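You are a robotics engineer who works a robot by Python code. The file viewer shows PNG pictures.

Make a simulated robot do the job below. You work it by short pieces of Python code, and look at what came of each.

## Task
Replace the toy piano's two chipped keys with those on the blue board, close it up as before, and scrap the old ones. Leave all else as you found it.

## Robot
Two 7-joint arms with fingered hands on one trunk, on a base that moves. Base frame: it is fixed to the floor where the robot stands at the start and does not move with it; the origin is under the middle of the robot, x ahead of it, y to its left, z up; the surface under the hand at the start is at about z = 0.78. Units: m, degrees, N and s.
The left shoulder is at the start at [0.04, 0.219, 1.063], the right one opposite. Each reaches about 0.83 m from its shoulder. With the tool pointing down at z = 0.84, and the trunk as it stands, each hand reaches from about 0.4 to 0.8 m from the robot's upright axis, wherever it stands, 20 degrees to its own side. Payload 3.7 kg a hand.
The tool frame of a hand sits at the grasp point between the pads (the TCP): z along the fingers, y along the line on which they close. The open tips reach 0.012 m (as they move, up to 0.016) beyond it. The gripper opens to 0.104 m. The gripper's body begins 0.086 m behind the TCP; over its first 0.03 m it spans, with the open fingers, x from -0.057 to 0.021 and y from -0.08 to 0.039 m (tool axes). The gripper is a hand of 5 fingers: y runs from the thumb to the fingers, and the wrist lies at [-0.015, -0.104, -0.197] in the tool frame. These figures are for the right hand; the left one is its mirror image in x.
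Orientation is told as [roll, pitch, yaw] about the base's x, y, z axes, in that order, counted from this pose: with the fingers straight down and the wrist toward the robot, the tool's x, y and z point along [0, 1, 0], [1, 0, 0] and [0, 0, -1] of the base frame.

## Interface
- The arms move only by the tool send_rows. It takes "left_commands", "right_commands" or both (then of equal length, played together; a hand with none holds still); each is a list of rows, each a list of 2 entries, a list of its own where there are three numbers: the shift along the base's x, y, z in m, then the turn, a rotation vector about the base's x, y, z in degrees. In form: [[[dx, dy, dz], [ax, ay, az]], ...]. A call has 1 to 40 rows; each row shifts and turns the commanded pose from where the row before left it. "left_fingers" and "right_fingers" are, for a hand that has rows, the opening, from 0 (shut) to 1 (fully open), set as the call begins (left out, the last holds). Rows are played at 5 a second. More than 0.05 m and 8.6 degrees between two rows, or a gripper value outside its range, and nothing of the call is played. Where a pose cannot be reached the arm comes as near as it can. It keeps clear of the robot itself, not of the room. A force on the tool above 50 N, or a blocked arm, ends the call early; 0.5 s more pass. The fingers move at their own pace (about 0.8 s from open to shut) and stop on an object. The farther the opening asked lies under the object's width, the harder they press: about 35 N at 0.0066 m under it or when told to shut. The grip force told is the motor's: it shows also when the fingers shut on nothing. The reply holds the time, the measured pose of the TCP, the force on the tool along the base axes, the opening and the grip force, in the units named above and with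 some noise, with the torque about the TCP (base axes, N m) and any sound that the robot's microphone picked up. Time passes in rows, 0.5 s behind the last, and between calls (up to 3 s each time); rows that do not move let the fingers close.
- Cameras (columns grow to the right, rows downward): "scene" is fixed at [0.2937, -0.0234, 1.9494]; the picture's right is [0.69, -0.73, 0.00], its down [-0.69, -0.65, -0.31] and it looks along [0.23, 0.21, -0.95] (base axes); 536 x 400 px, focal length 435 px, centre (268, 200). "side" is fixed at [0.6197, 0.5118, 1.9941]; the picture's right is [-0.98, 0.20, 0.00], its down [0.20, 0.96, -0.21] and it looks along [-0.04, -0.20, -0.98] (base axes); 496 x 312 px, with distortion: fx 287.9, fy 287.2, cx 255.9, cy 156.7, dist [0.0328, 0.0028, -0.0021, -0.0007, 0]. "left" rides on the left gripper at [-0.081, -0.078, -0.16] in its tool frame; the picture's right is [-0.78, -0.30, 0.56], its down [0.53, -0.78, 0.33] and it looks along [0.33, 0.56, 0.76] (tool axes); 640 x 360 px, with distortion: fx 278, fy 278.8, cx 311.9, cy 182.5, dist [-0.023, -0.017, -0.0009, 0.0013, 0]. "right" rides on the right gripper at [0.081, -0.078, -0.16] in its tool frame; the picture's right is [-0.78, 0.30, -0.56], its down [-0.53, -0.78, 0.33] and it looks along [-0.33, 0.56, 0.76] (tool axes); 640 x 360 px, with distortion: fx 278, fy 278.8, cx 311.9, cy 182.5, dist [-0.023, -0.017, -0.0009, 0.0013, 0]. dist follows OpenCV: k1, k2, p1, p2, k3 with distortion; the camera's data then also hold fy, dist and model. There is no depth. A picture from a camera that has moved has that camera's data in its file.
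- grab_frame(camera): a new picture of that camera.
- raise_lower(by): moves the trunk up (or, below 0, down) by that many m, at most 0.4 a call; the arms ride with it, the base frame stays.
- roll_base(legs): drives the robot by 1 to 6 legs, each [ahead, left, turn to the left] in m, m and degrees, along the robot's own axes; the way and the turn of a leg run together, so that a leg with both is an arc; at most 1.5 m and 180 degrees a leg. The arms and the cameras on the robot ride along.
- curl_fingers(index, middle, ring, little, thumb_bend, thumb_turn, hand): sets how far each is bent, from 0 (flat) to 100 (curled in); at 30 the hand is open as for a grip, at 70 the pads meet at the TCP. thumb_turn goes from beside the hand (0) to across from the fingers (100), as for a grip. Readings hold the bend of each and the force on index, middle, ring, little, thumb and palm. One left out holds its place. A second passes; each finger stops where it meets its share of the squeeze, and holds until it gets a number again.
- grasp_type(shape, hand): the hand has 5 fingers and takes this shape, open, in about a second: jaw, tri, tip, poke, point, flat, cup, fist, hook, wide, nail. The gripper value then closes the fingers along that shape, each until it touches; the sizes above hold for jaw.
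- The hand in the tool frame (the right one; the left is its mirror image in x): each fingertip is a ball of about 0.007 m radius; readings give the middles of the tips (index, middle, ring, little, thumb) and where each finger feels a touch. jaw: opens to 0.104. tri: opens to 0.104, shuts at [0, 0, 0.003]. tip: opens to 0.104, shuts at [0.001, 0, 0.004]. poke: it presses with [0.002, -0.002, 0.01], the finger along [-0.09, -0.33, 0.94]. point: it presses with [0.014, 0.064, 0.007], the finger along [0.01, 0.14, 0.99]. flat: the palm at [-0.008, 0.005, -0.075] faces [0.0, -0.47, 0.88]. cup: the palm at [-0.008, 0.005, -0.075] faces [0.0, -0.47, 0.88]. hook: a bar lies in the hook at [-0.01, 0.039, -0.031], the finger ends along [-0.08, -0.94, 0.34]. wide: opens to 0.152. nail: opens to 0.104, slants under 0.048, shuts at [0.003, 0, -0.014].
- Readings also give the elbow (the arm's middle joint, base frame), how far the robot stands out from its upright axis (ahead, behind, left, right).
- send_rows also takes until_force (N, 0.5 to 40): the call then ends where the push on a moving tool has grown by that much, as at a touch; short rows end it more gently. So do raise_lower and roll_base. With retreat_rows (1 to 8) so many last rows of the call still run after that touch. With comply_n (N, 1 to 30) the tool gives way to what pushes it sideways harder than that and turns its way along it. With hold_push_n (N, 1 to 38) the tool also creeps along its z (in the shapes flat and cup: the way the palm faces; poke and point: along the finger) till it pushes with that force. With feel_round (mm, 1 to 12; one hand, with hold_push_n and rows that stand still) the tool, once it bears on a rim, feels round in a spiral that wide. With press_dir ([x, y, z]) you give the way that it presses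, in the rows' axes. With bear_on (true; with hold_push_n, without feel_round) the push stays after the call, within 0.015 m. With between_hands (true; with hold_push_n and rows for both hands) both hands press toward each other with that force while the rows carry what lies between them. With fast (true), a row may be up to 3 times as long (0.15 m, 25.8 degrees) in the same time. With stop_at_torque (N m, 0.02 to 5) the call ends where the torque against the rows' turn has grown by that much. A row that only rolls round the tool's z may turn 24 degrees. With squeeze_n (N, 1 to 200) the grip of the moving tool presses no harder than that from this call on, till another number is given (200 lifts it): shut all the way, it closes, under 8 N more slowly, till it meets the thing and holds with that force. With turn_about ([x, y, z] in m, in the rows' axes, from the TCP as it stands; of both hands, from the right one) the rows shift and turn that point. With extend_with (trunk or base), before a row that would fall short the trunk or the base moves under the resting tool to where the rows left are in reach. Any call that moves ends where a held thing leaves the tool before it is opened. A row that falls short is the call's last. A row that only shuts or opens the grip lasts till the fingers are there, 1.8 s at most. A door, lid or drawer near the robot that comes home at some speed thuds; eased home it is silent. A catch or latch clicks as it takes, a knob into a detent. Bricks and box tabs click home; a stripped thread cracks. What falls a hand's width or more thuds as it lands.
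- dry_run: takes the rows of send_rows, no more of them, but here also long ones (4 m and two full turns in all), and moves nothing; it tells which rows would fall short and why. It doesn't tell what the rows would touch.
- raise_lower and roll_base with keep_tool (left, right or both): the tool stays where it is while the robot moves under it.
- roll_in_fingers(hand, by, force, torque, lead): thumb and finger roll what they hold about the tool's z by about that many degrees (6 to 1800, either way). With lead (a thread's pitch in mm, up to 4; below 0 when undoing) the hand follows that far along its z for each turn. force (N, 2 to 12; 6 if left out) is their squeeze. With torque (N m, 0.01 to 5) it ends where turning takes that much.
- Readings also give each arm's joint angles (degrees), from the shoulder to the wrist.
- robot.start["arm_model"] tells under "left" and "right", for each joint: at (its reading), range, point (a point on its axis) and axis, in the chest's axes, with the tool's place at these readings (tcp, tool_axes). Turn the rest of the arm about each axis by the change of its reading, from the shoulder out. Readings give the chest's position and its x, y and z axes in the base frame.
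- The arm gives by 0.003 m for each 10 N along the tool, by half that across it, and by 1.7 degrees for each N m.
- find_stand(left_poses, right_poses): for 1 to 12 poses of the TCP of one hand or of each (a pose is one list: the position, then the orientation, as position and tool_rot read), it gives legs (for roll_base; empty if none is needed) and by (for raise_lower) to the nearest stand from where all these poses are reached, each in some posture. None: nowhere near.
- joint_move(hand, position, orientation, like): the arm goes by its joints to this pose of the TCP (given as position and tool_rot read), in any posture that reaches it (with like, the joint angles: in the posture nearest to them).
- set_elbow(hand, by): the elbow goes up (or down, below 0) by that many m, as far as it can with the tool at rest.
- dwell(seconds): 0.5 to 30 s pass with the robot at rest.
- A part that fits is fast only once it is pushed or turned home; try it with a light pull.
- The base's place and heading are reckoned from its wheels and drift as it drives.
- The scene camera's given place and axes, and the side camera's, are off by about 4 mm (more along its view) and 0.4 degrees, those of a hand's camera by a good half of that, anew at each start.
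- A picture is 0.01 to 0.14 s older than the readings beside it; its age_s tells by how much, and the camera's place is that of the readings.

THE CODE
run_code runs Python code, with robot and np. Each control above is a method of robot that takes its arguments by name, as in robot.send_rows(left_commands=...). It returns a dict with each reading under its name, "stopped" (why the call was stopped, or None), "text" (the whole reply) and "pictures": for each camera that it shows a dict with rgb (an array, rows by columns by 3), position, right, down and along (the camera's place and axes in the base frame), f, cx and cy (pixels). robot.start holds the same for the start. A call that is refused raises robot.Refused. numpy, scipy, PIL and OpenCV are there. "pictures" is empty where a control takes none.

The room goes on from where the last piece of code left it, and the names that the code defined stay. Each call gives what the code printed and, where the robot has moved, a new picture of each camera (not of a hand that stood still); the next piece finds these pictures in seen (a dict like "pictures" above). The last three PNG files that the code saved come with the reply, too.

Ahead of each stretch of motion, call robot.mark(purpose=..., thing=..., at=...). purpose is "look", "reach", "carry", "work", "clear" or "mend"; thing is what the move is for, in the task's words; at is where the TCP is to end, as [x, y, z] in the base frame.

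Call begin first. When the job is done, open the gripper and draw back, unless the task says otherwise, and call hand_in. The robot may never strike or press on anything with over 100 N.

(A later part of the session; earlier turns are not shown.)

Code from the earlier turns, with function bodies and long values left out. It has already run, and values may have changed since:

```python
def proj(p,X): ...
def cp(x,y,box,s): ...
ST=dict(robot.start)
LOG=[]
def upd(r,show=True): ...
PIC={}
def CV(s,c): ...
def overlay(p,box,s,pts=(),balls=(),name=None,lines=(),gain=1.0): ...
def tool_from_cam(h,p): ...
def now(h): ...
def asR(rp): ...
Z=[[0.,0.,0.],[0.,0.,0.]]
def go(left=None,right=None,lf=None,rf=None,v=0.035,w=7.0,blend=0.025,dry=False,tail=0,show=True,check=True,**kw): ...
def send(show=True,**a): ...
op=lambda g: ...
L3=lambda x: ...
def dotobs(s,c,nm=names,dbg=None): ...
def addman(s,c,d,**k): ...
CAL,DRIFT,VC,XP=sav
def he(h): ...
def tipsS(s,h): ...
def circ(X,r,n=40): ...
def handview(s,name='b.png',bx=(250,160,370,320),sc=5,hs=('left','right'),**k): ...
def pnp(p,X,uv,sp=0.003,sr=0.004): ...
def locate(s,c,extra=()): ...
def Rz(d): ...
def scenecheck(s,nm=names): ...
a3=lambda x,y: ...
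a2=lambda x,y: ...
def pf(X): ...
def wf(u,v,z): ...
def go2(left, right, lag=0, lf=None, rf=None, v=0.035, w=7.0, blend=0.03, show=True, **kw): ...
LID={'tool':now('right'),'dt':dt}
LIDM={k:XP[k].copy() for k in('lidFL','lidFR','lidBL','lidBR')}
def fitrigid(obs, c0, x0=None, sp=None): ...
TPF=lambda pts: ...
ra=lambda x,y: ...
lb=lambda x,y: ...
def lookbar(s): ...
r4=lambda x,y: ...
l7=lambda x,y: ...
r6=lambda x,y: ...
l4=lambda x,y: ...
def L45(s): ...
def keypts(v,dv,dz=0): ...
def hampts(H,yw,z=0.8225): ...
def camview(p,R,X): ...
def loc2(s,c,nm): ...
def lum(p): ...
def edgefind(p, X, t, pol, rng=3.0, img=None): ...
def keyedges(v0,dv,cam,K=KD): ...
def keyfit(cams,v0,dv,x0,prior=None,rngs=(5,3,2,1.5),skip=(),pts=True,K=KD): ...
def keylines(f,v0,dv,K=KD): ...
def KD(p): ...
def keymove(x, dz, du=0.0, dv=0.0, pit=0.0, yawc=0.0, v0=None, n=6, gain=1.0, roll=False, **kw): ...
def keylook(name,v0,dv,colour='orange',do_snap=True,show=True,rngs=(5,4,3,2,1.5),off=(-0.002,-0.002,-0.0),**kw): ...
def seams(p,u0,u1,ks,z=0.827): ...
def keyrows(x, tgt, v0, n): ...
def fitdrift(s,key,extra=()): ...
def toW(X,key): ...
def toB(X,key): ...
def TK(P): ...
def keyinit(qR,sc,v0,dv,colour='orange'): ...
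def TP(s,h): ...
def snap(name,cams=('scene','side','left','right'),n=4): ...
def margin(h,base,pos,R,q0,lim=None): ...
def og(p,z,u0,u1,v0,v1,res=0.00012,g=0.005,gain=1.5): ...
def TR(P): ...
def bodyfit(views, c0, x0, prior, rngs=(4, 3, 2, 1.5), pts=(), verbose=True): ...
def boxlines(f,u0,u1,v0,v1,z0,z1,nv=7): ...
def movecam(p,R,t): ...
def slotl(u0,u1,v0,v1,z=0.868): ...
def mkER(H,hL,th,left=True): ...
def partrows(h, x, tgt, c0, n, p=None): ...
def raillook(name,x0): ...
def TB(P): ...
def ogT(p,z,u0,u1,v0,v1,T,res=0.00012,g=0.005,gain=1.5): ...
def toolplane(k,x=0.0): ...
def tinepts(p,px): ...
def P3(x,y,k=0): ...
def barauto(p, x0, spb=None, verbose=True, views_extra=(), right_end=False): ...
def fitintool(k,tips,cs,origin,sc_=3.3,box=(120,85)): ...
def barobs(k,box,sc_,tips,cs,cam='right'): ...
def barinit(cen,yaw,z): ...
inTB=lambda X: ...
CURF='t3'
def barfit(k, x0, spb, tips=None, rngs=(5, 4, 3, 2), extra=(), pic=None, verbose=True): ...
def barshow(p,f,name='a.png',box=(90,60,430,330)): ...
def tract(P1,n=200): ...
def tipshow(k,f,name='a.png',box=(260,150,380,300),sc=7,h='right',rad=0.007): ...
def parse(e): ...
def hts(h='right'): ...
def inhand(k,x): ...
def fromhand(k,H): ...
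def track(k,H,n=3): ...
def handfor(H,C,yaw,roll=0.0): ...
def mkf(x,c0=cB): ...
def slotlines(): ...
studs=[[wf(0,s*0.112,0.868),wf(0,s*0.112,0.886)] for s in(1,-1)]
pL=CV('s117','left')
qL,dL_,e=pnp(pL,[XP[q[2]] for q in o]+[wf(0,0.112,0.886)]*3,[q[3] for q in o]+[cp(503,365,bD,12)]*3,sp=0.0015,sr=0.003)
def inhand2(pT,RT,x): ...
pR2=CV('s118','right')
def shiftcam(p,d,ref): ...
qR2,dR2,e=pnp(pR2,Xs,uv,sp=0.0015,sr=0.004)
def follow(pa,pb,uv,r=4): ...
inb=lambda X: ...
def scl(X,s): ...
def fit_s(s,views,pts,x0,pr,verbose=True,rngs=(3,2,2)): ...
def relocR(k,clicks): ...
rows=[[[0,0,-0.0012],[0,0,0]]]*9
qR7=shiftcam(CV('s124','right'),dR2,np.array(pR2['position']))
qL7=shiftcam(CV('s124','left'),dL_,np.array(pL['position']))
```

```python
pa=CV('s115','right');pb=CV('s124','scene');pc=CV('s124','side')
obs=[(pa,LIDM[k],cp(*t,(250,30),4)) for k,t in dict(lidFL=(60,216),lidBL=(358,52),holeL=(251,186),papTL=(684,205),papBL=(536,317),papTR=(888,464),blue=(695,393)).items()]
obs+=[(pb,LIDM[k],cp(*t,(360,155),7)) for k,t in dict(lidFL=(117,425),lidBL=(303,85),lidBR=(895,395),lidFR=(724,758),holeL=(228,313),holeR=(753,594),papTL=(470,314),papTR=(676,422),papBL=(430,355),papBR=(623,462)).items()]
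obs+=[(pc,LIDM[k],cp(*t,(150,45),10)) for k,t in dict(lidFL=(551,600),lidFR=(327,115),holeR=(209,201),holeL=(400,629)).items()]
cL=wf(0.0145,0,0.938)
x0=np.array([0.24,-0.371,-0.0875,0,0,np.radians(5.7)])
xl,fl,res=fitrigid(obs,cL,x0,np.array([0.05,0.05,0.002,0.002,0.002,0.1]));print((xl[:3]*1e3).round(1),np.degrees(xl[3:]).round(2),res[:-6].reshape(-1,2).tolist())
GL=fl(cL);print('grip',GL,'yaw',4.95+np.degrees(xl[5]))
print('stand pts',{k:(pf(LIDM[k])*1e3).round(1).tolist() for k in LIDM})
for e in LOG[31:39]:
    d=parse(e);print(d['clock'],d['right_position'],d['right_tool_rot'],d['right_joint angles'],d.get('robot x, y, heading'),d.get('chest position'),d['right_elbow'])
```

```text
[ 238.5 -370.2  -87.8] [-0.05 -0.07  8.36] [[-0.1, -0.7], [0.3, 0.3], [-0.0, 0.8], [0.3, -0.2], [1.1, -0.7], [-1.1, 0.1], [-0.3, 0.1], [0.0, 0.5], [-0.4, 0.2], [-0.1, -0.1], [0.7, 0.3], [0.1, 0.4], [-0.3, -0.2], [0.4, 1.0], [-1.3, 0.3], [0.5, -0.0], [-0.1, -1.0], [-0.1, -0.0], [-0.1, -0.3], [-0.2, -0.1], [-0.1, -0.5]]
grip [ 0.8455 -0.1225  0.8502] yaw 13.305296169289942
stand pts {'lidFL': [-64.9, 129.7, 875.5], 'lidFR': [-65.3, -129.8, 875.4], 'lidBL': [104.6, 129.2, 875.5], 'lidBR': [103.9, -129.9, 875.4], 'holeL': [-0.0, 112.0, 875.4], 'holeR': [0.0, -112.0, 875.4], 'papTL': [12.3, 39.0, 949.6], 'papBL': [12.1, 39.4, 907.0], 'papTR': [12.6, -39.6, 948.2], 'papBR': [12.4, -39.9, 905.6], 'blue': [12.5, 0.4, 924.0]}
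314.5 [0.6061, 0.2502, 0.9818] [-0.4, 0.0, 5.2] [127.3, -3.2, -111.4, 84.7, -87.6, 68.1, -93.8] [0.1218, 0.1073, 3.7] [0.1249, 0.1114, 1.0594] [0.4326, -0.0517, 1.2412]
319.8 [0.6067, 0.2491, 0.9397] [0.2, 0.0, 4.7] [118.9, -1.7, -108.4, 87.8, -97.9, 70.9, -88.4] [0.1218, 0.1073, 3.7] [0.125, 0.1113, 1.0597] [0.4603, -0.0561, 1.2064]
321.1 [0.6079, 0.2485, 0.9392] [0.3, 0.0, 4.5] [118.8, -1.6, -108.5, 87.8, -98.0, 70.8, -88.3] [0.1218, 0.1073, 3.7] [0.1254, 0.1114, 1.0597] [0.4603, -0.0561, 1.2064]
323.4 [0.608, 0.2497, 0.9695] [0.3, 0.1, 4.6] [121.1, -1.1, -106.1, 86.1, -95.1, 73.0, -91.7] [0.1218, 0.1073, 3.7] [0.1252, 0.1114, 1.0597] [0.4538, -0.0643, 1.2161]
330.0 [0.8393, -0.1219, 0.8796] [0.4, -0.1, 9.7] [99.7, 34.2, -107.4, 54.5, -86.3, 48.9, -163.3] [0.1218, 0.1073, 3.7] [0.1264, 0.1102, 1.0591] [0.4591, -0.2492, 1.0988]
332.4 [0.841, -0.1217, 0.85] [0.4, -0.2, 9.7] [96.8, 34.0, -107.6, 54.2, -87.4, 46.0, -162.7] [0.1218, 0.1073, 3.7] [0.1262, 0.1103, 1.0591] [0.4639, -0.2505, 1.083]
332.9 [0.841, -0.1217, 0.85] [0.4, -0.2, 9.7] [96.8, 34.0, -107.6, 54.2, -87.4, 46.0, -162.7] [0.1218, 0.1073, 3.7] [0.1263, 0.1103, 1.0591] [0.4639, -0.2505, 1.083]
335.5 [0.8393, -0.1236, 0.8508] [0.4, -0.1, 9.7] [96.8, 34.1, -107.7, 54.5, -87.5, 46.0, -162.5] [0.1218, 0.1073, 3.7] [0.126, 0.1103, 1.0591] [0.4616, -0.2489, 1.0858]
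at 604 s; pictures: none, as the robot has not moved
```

```python
GLb=toB(GL,CURF);YL=13.3
P1=wf(0.024,-0.02,0.925)
go(right=[(P1,[0,-2,5]),([0.715,-0.01,0.935],[0,0,9]),([GLb[0]-0.002,GLb[1],0.905],[0,0,YL]),(GLb,[0,0,YL])],dry=True)
robot.mark(purpose='clear',thing='tine bar',at=L3(P1))
r=send(right_commands=[[[0,0,0.0003],[0,0,0]],[[0,0,0.0007],[0,0,0]],[[0,0,0.001],[0,0,0]]],right_fingers=op(0.027),show=False)
print(ST['right_finger_gap'],ST['right_finger forces'],ST['right_contact_force'])
assert max(ST['right_finger forces'])<3
p0,R0_=now('right')
r=go(right=[(p0+[0,0,0.025],R0_),(P1,[0,-2,5])],v=0.022,blend=0.015)
snap('s125')
overlay(CV('s125','right'),(60,60,460,360),3,gain=1.4,name='a.png');overlay(CV('s125','left'),(290,0,520,170),5,gain=1.4,name='b.png')
```

```text
19 every row is in reach
right fingertips at the last pose, as now bent (base frame): [[0.857, -0.113, 0.863], [0.845, -0.129, 0.909], [0.848, -0.145, 0.916], [0.85, -0.157, 0.921], [0.832, -0.12, 0.866]]
0.0299 [0.4, 0.1, 0.0, 0.0, 0.0, 0.0] [-0.4, -0.2, -0.3]
t 607.8 stopped: None
  left [0.5509, 0.4713, 0.9505] [0.1, -0.1, -35.0] F [0.1, 0.3, -0.2] T [-0.01, -0.02, 0.01] gap 0.0255 gf 0.1 ff [0.0, 0.0, 0.0, 0.1, 0.0, 0.0] 
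     q [-44.2, 110.9, 49.7, 103.9, 114.6, -53.8, -16.1] el [0.1935, 0.6316, 1.1477]
  right [0.6194, 0.2324, 0.9227] [-0.1, -2.1, 5.2] F [0.0, 0.0, 0.0] T [0.01, 0.01, -0.01] gap 0.0272 gf 0.0 ff [0.0, 0.0, 0.0, 0.0, 0.1, 0.1] 
     q [92.1, 7.8, -82.6, 93.5, -126.7, 94.5, -96.3] el [0.5051, -0.0894, 1.0763]
  > right joints allow a turn about the tool's z of: [80.0, -60.0]
  > stops so far: 1
at 608 s; pictures: scene, right, side, a.png, b.png
```

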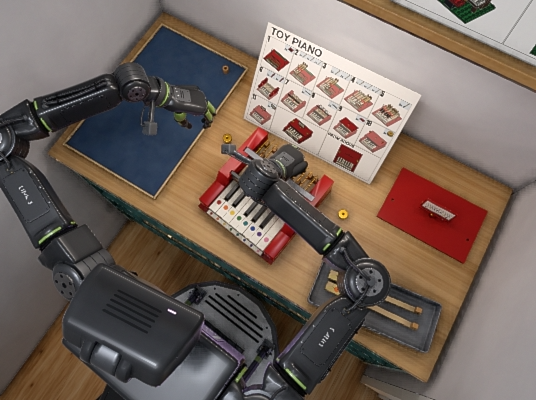

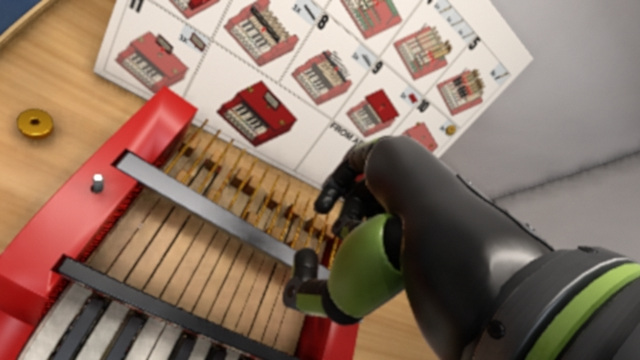

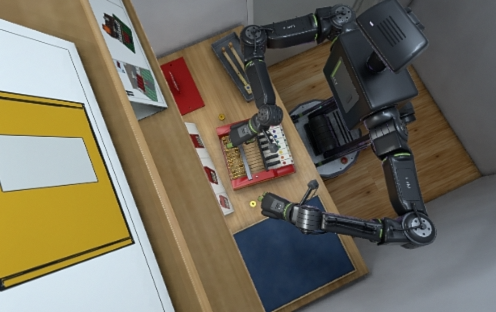

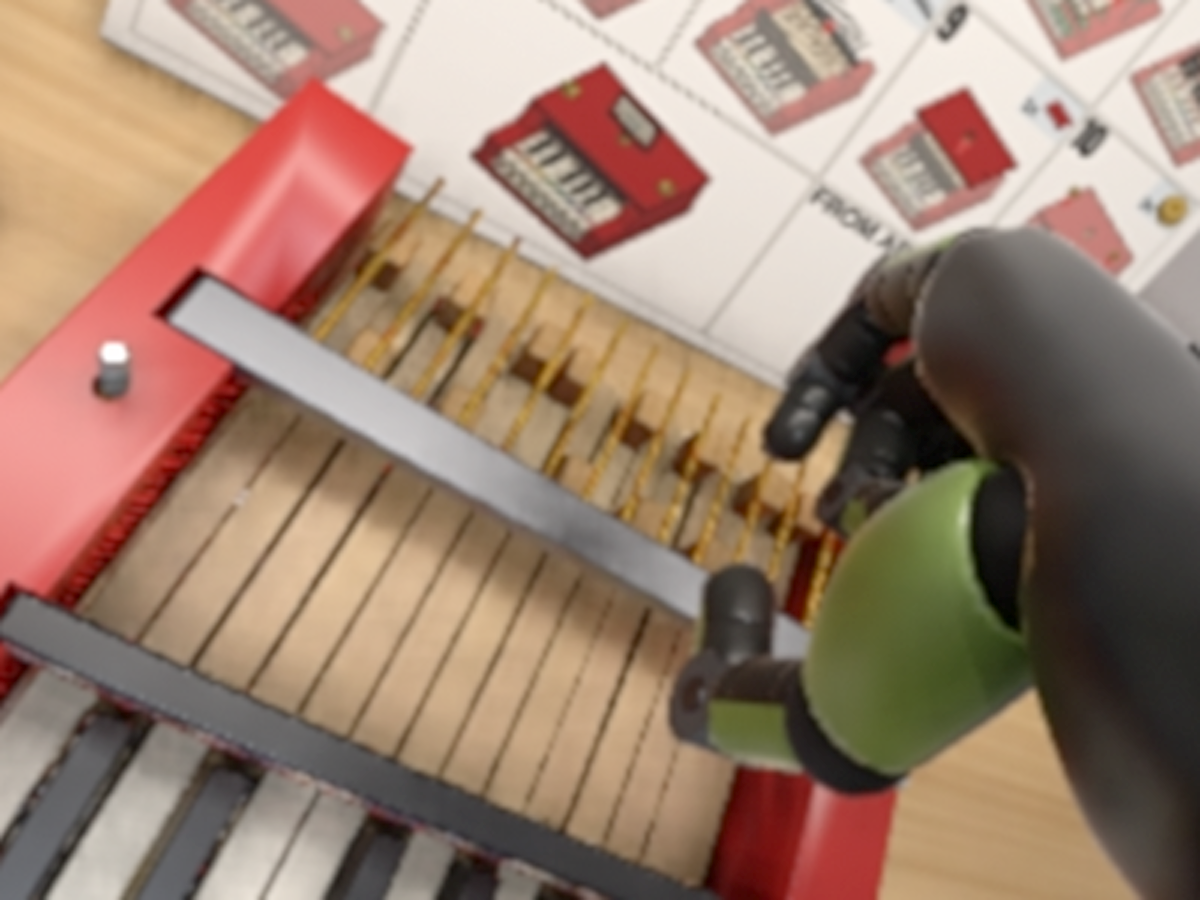

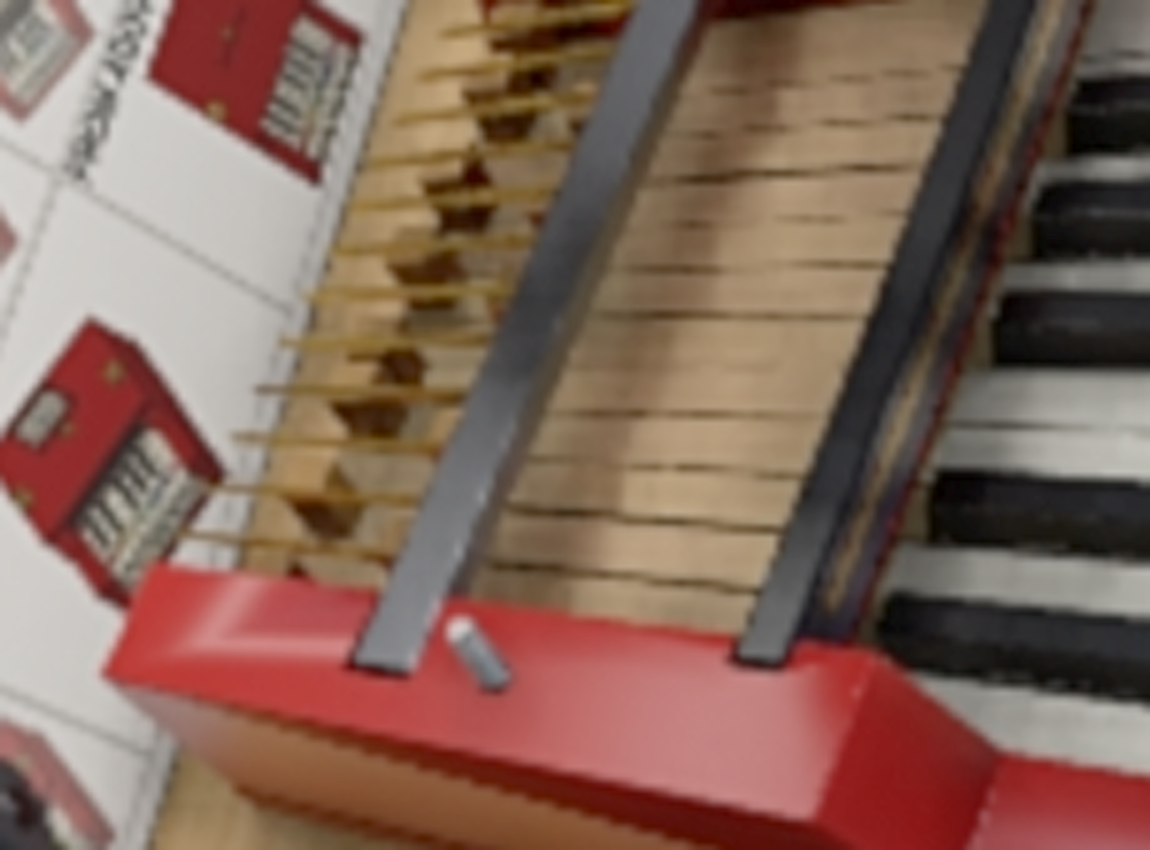

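```python
robot.mark(purpose='reach',thing='lid',at=L3(GLb))
r=upd(robot.grasp_type(shape='tri',hand='right'),False)
r=go(right=[([0.70,0.0,0.935],[0,0,9]),([GLb[0]-0.004,GLb[1],0.925],[0,0,YL]),([GLb[0],GLb[1],0.888],[0,0,YL])],rf=op(0.026),v=0.035,blend=0.03,squeeze_n=14)
snap('s126')
p_=CV('s126','right')
overlay(p_,(120,60,420,330),4,pts=[fl(LIDM[k]) for k in LIDM],gain=1.3,name='a.png')
overlay(CV('s126','scene'),(190,115,350,275),6,lines=slotlines(),gain=1.2,name='b.png');overlay(CV('s126','side'),(205,105,310,200),9,lines=slotlines(),gain=1.2,name='c.png')
print(ST['right_fingertips'])
```

```text
t 612.6 stopped: None
  left [0.5504, 0.4714, 0.9505] [0.2, -0.1, -35.0] F [0.3, 0.1, -0.6] T [0.02, -0.04, -0.01] gap 0.0255 gf 0.1 ff [0.0, 0.0, 0.0, 0.0, 0.0, 0.0] 
     q [-43.8, 110.8, 50.0, 103.7, 114.9, -54.5, -16.2] el [0.1915, 0.6337, 1.1432]
  right [0.8454, -0.1204, 0.8866] [-0.1, 0.2, 13.3] F [0.2, -0.3, 0.1] T [-0.03, 0.03, 0.0] gap 0.0268 gf 0.1 ff [0.0, 0.0, 0.0, 0.0, 0.0, 0.1] 
     q [86.2, 38.0, -75.0, 53.7, -105.8, 61.9, -170.5] el [0.4705, -0.2485, 1.0441]
  > right joints allow a turn about the tool's z of: [80.0, 0.0]
  > stops so far: 1
[[0.0085, 0.0204, 0.0043], [-0.0097, 0.0206, 0.0042], [-0.0253, -0.0067, -0.055], [-0.0366, -0.0091, -0.0619], [0.0007, -0.0223, 0.0035]]
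at 613 s; pictures: scene, right, side, a.png, b.png, c.png
```

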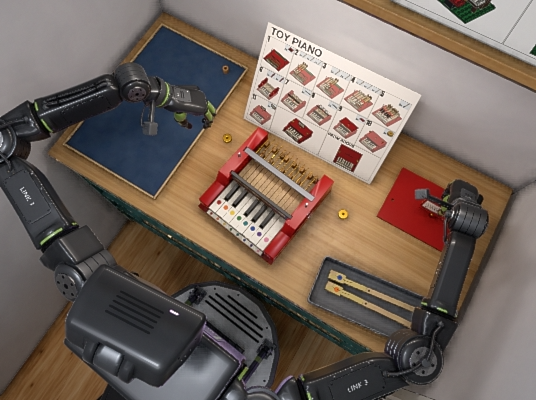

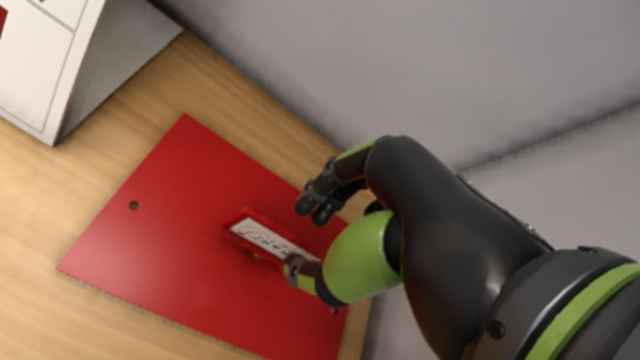

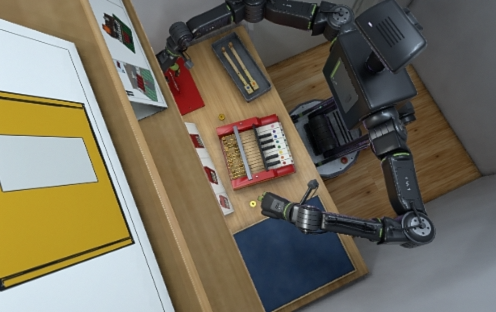

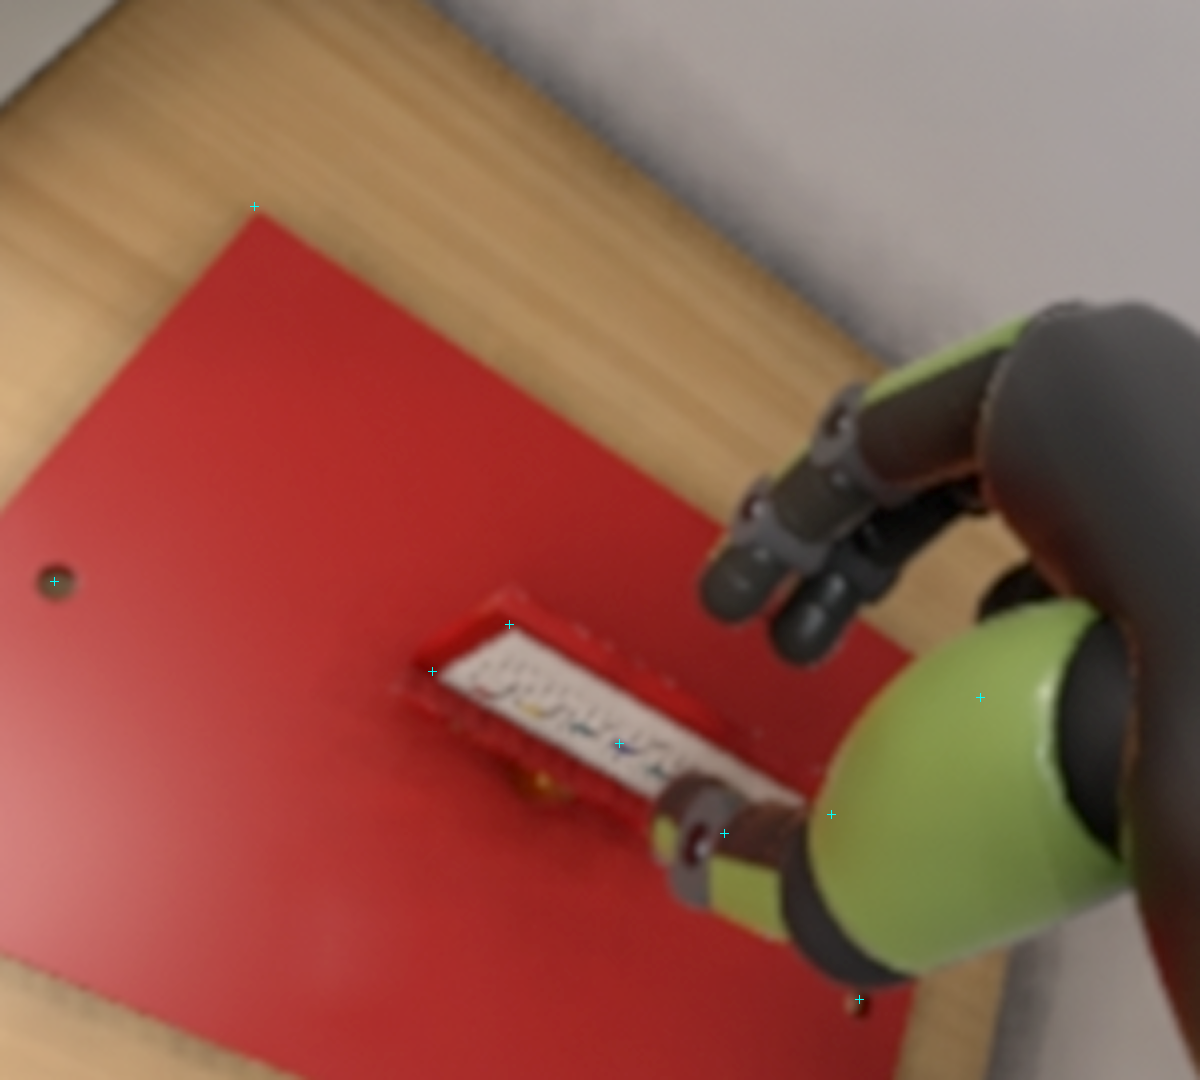

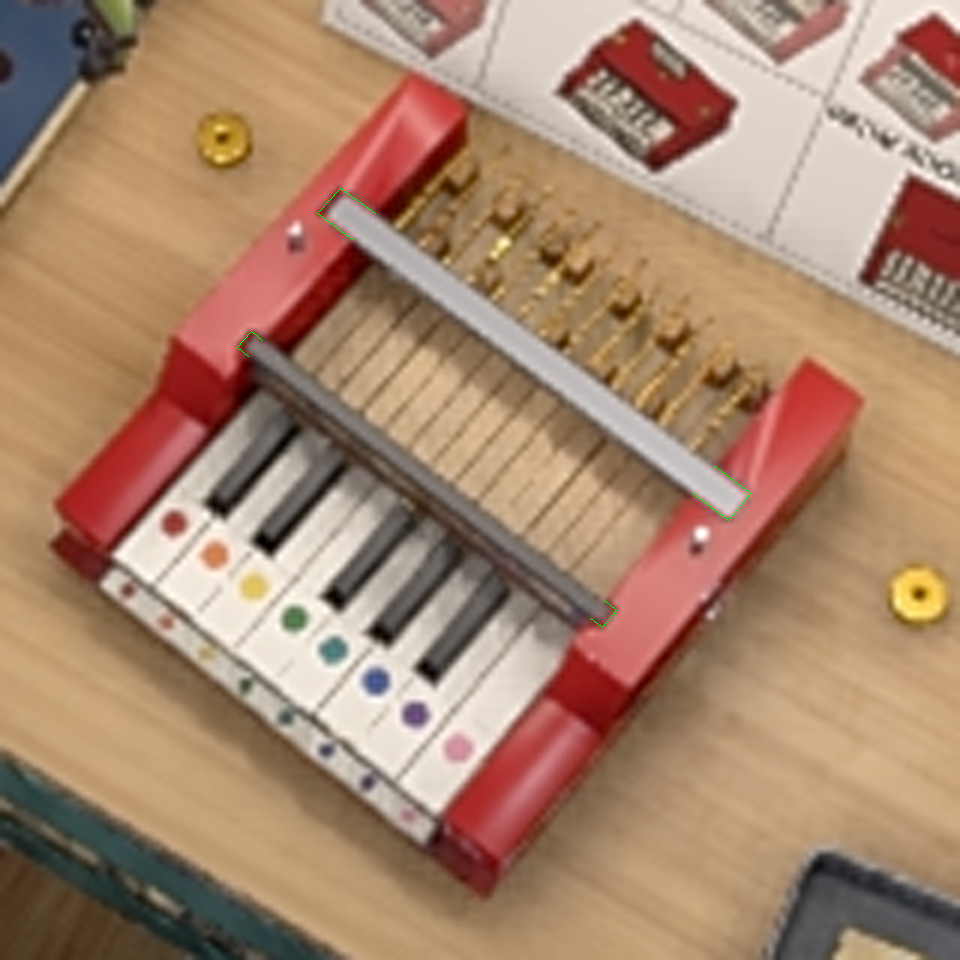

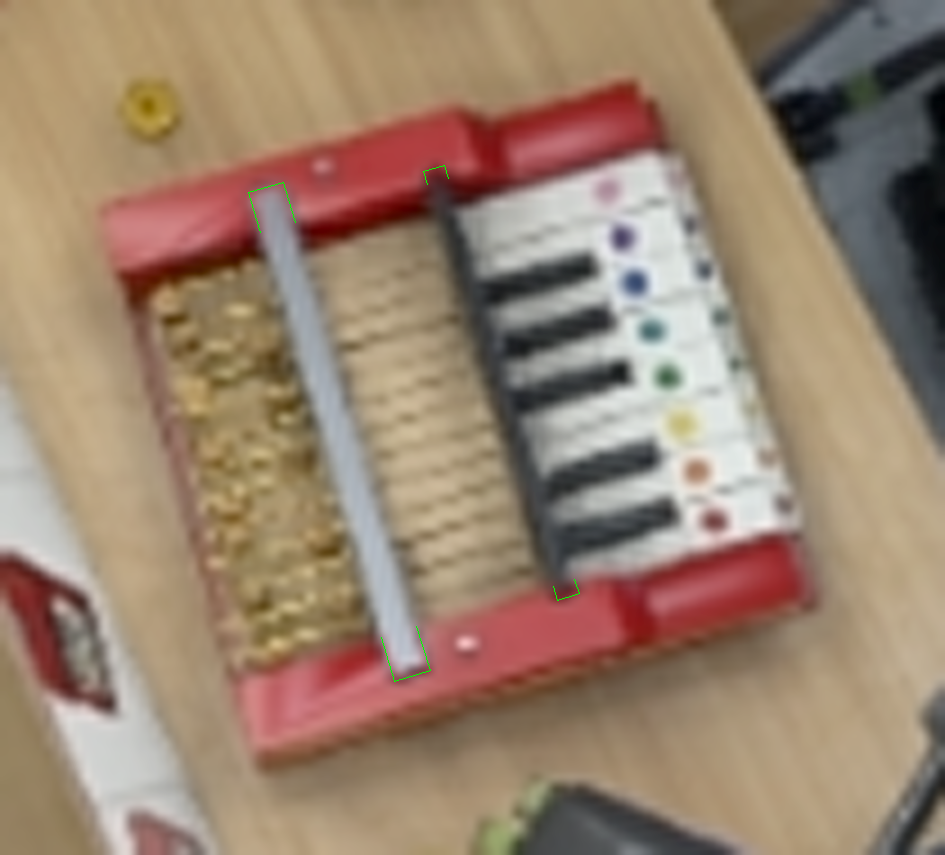

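```python
r=go(right=[([GLb[0]+0.0005,GLb[1]-0.0008,0.850],[0,0,YL])],v=0.012)
assert max(ST['right_finger forces'])<1.5
r=send(right_commands=[Z],right_fingers=0.0,squeeze_n=14)
print(ST['right_fingertips'])
snap('s127');overlay(CV('s127','right'),(20,60,420,360),3,pts=[fl(LIDM[k]) for k in LIDM],gain=1.3,name='a.png')
```

```text
t 614.1 stopped: None
  left [0.5506, 0.4714, 0.9504] [0.2, -0.1, -35.0] F [-0.2, -0.3, -0.3] T [-0.01, 0.04, 0.01] gap 0.0255 gf 0.1 ff [0.1, 0.0, 0.0, 0.0, 0.0, 0.0] 
     q [-43.8, 110.8, 50.0, 103.6, 114.9, -54.5, -16.2] el [0.1915, 0.6337, 1.1432]
  right [0.8485, -0.1241, 0.85] [-0.1, 0.2, 13.3] F [-0.2, 0.2, 0.3] T [-0.02, -0.01, 0.01] gap 0.0268 gf 0.0 ff [0.0, 0.1, 0.1, 0.0, 0.0, 0.0] 
     q [82.8, 37.5, -75.3, 52.1, -106.0, 57.9, -171.5] el [0.4693, -0.2465, 1.0316]
  > right joints allow a turn about the tool's z of: [80.0, 0.0]
  > stops so far: 1
t 616.0 stopped: None
  left [0.5505, 0.4717, 0.9504] [0.2, -0.1, -35.0] F [0.4, 0.1, -0.6] T [0.03, 0.02, -0.01] gap 0.0255 gf 0.0 ff [0.1, 0.0, 0.0, 0.0, 0.1, 0.1] 
     q [-43.8, 110.8, 50.0, 103.6, 114.9, -54.5, -16.2] el [0.1915, 0.6337, 1.1432]
  right [0.8488, -0.1238, 0.8498] [-0.1, 0.1, 13.4] F [-0.1, 0.8, 0.6] T [-0.01, -0.01, 0.04] gap 0.0006 gf 14.1 ff [5.9, 7.7, 0.0, 0.0, 13.1, 0.0] 
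     q [82.8, 37.4, -75.3, 51.9, -106.0, 57.8, -171.6] el [0.4692, -0.2467, 1.0301]
  > left_mean force: [0.1, 0.05, 0.2]
  > right_mean force: [0.38, 0.09, 0.41]
  > right_touch: [[0.0085, 0.0012, 0.0038], [-0.0089, 0.0011, 0.0031], -, -, [-0.0003, -0.0041, 0.0038]]
  > right joints allow a turn about the tool's z of: [80.0, 0.0]
  > stops so far: 1
[[0.0076, 0.0046, 0.0043], [-0.0084, 0.0054, 0.0037], [-0.0248, -0.007, -0.0616], [-0.0362, -0.0085, -0.0673], [0.0006, -0.0102, 0.0035]]
at 616 s; pictures: scene, right, side, a.png
```

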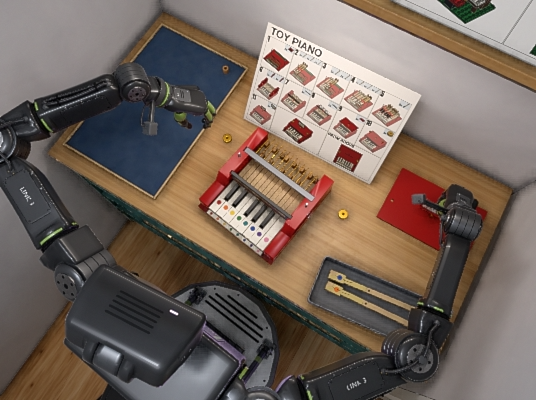

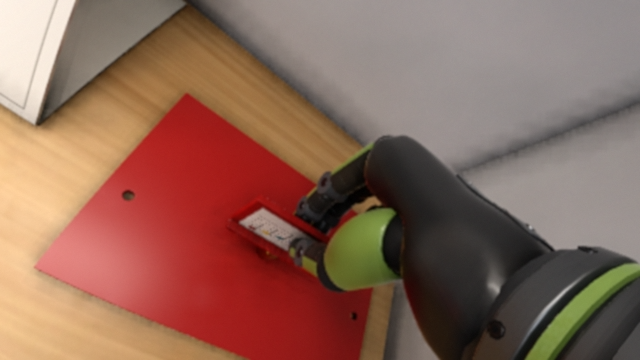

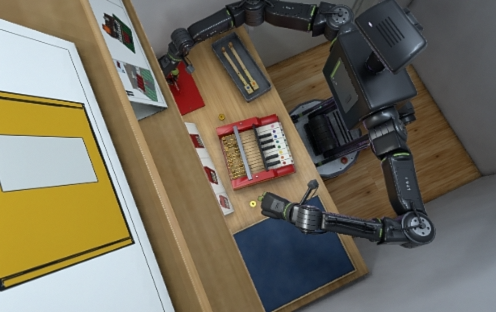

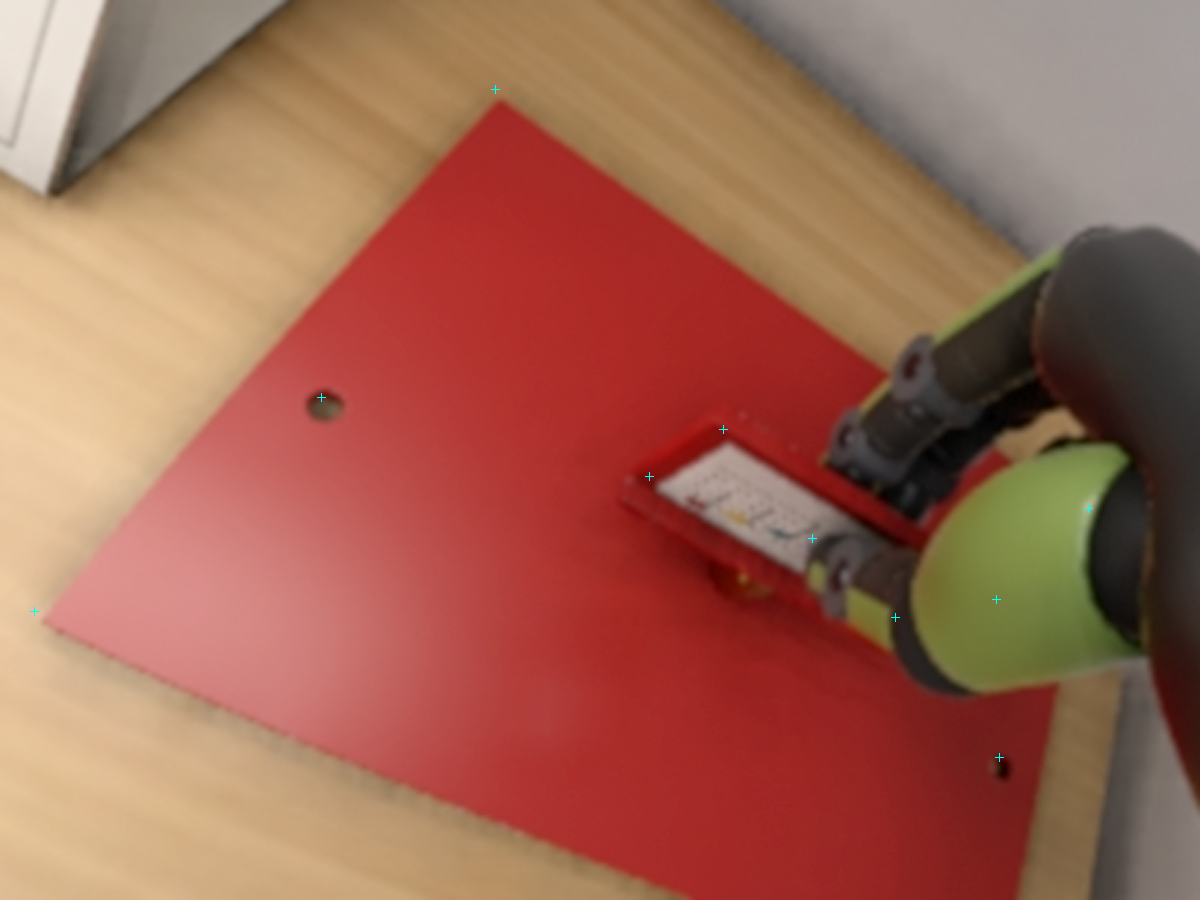

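```python
PL_=toB(wf(0.0145,0,0.938),CURF)
robot.mark(purpose='carry',thing='lid',at=L3(PL_))
W=[([0.846,-0.124,0.878],[0,-1,13]),([0.73,-0.112,0.955],[0,-3,10]),([0.655,-0.035,0.982],[0,-3,7]),(toB(wf(0.0145,-0.05,0.98),CURF),[0,-3,4.95]),(toB(wf(0.0145,0,0.97),CURF),[0,-3,4.95])]
r=go(right=W,v=0.022,w=3,blend=0.03,tail=1)
snap('s128')
overlay(CV('s128','right'),(20,60,420,360),3,lines=studs,gain=1.3,name='a.png');overlay(CV('s128','left'),(280,0,560,180),4,lines=studs,gain=1.3,name='b.png')
```

```text
t 622.0 stopped: None
  left [0.5513, 0.4705, 0.9508] [0.1, -0.1, -35.0] F [0.4, 0.4, 0.4] T [0.0, -0.01, 0.01] gap 0.0255 gf 0.1 ff [0.0, 0.1, 0.0, 0.0, 0.0, 0.0] 
     q [-43.8, 111.0, 50.0, 103.7, 114.8, -54.5, -16.0] el [0.1937, 0.632, 1.1429]
  right [0.6097, 0.2507, 0.9702] [0.1, -3.1, 4.9] F [0.3, -0.2, -2.3] T [0.01, 0.01, 0.04] gap 0.0002 gf 14.1 ff [6.5, 6.6, 0.0, 0.0, 13.0, 0.1] 
     q [98.8, 3.9, -80.8, 89.8, -121.7, 97.0, -96.4] el [0.4997, -0.0647, 1.112]
  > right_touch: [[0.0079, 0.0006, 0.003], [-0.0093, 0.0004, 0.0036], -, -, [-0.0019, -0.0038, 0.0037]]
  > right joints allow a turn about the tool's z of: [70.0, -60.0]
  > stops so far: 1
at 622 s; pictures: scene, right, side, a.png, b.png
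```

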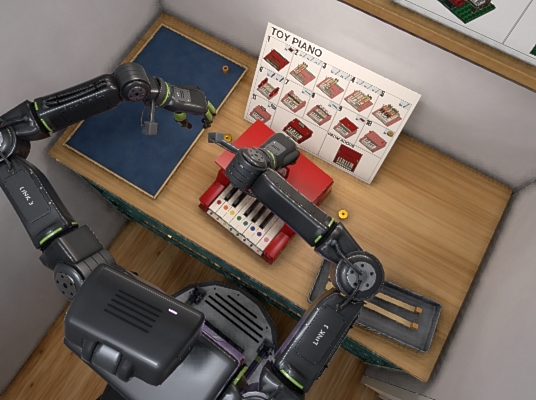

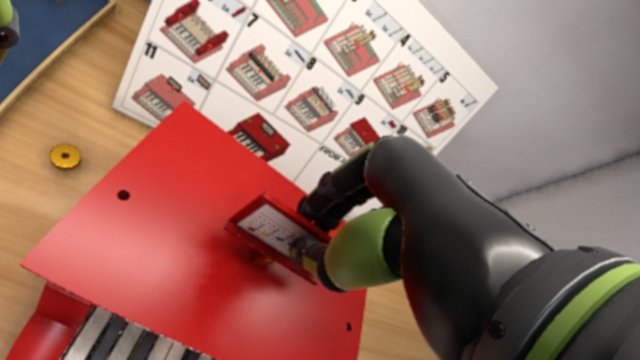

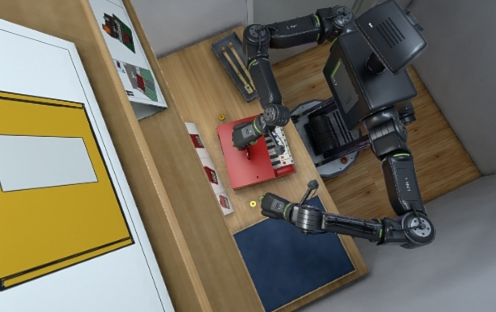

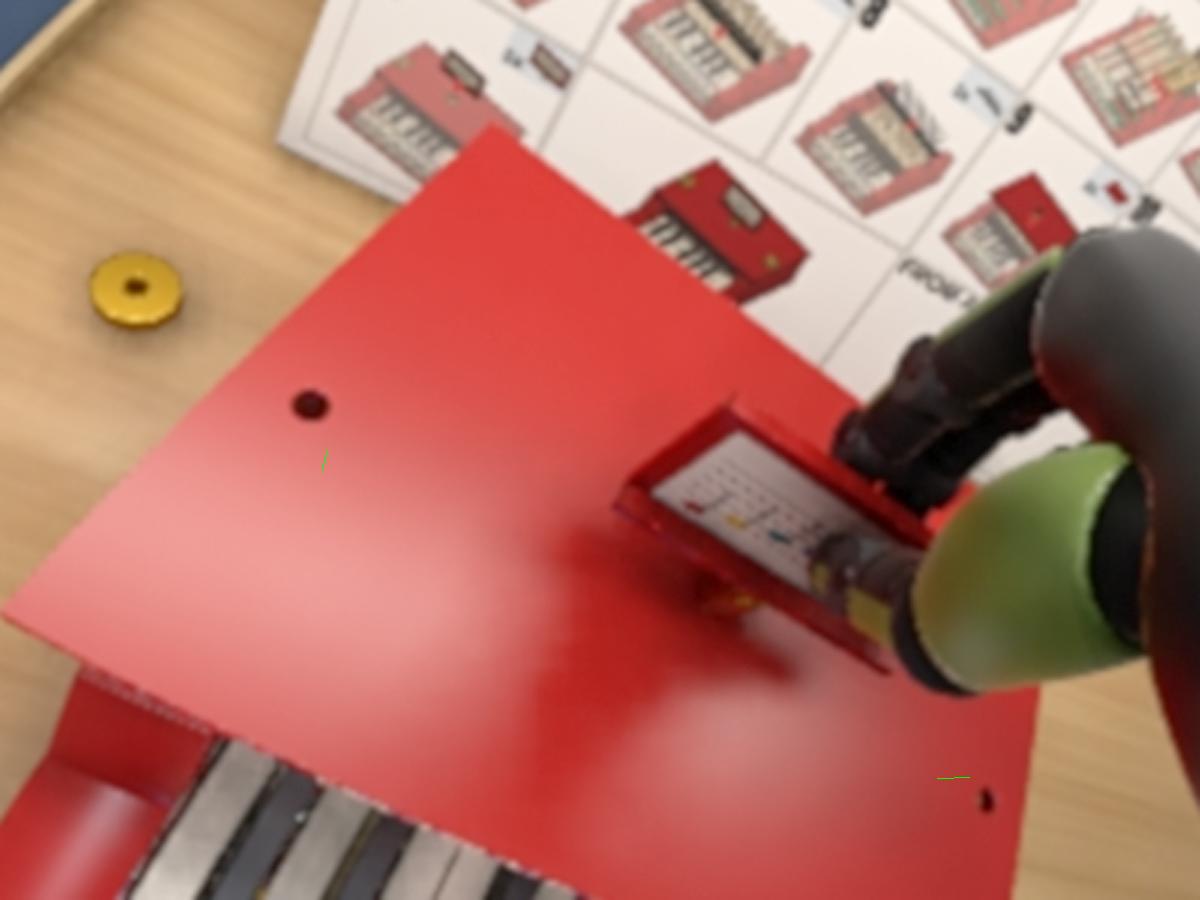

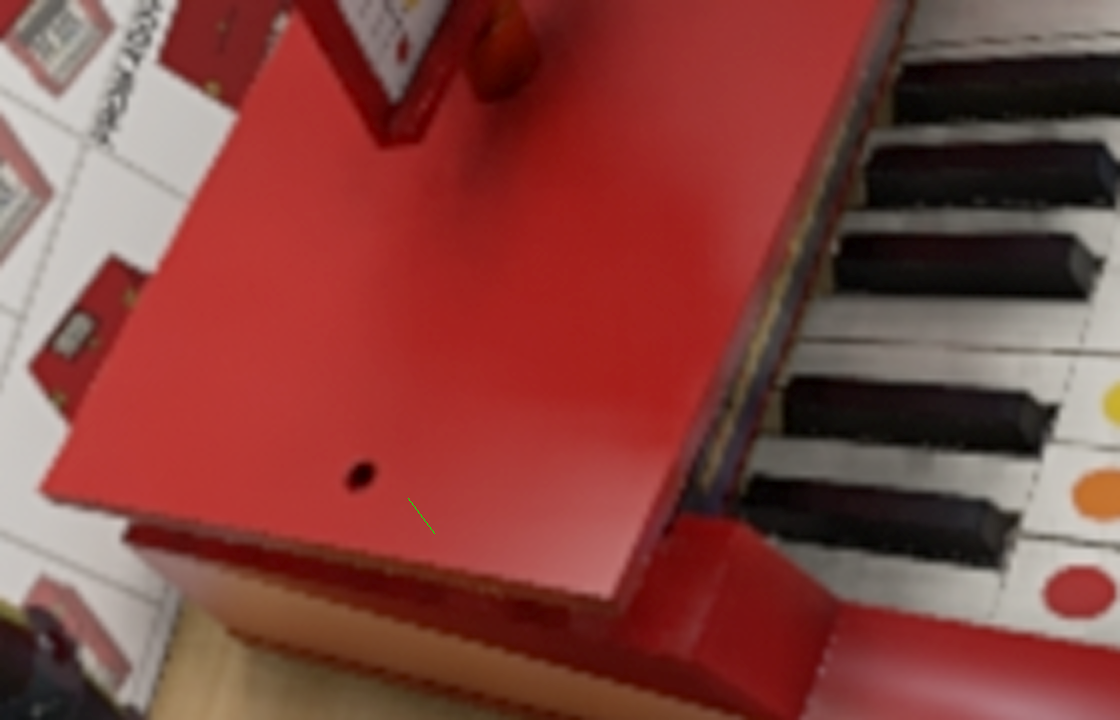

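```python
cLd=(0.0,0.0,0.8754);ZL=0.8754;UF,UK,VS=-0.0651,0.1043,0.1296
def darkblob(p,uv,r=6):
    im=p['rgb'].astype(np.float32)[...,0];x0,y0=int(round(uv[0])),int(round(uv[1]));S=im[y0-r:y0+r+1,x0-r:x0+r+1]
    bg=np.median(np.r_[S[0],S[-1],S[:,0],S[:,-1]]);w=np.clip((bg-S)-0.4*(bg-S.min()),0,0.3*(bg-S.min()));yy,xx=np.mgrid[-r:r+1,-r:r+1]
    return np.array([x0+(w*xx).sum()/w.sum(),y0+(w*yy).sum()/w.sum()])
def lidedges(p,f,E,rg,ch):
    pass
ELR=[((UF+0.006,VS,ZL),(UK-0.02,VS,ZL),12,None,'l'),((UK,0.12,ZL),(UK,0.0,ZL),10,None,'b'),((UF,0.125,ZL),(UF,0.02,ZL),10,None,'f'),((-0.025,-VS,ZL),(0.02,-VS,ZL),6,None,'r')]
ELL=[((UK,0.122,ZL),(UK,0.0,ZL),10,None,'Lb'),((UF+0.005,VS,ZL),(UK-0.005,VS,ZL),12,None,'Ll'),((UF,0.12,ZL),(UF,0.0,ZL),10,None,'Lf')]
def redpic(p):
    q=dict(p);im=p['rgb'].astype(np.float32);rd=np.clip(255*(im[...,0]-im[...,1])/(im[...,0]+10),0,255);q['rgb']=np.dstack([rd]*3);return q
def lidfit(k,x0,holes=True,extra=(),dots=('red','orange','yellow','green','teal','blue','purple')):
    qR,dt=loc2(k,'right',[]);qL,_=loc2(k,'left',list(dots))
    f=mkf(x0,cLd);pts=[(dict(R=qR,L=qL)[c],X,uv,sg) for c,X,uv,sg in extra]
    pr=(x0,np.array([0.01]*3+[0.06]*3));x=x0
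    if pts: x,f=bodyfit([],cLd,x0,pr,rngs=(1,),pts=pts,verbose=False)
    if holes:
        for q,s,r_ in((qR,1,9),(qR,-1,7),(qL,1,6)): pts.append((q,(0,s*0.112,ZL),darkblob(q,proj(q,f((0,s*0.112,ZL)))[0],r_),0.3 if s>0 else 0.6))
    x,f=bodyfit([(qR,ELR),(qL,ELL)],cLd,x,pr,rngs=(3,2,1.5),pts=pts)
    print('holes',[(pf(f((0,s*0.112,0.868)))*1e3).round(1) for s in (1,-1)])
    return x,f,qR,qL,dt
a=(20,60);b=(280,0)
ex_=[('R',(UF,VS,ZL),cp(0,612,a,3),1),('R',(UK,VS,ZL),cp(492,122,a,3),1),('R',(0,0.112,ZL),cp(310,405,a,3),1),('R',(0,-0.112,ZL),cp(986,801,a,3),1),('L',(UK,VS,ZL),cp(38,489,b,4),1),('L',(UF,VS,ZL),cp(610,598,b,4),1),('L',(0,0.112,ZL),cp(360,476,b,4),1)]
x,f,qR,qL,dt=lidfit('s128',np.array([0,0,0.032,0,0,0.]),extra=ex_)
LL=[[f((UF,VS,ZL)),f((UK,VS,ZL)),f((UK,-VS,ZL)),f((UF,-VS,ZL)),f((UF,VS,ZL))]]
def seg(L,n=12): return [[a_+(b_-a_)*t for a_,b_ in zip(l[:-1],l[1:]) for t in np.linspace(0,1,n)] for l in L]
overlay(qR,(10,80,390,360),3,lines=seg(LL),pts=[f((0,s*0.112,ZL)) for s in(1,-1)],name='a.png');overlay(qL,(280,0,520,170),5,lines=seg(LL),pts=[f((0,0.112,ZL))],name='b.png')
```

```text
locate s128 right ['sh2', 'sh3', 'sh5', 'sh6', 'sh7'] [ 0.1  1.1 -0.9] [-0.01  0.03 -0.  ] rms 0.17
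locate s128 left ['red', 'orange', 'yellow', 'green', 'teal', 'blue', 'purple', 'sh0', 'sh1', 'sh6', 'sh7'] [ 0.5 -0.5  0.9] [-0.14  0.1   0.06] rms 0.26
{'l': (6, -0.0, 0.12), 'b': (10, -0.1, 0.35), 'f': (10, 0.09, 0.52), 'r': (5, 0.05, 0.13), 'Lb': (10, 0.17, 0.28), 'Ll': (12, 0.08, 0.43), 'Lf': (6, -0.07, 0.18)} [[-0.8, -0.0], [0.2, -0.1], [0.7, 0.2], [-0.3, -0.7], [-0.2, 0.5], [-0.5, 0.1], [-0.2, 0.1], [0.6, 0.0], [-0.5, -0.5], [-0.5, 0.2]]
shift mm [-4.33  6.82 30.85] roll,pitch,yaw [ 2.05  3.95 -2.29]  sd [0.12 0.08 0.16] [0.07 0.09 0.07]
holes [array([ -0.2, 118.9, 902.7]), array([  -9.4, -104.7,  895. ])]
at 622 s; pictures: a.png, b.png
```

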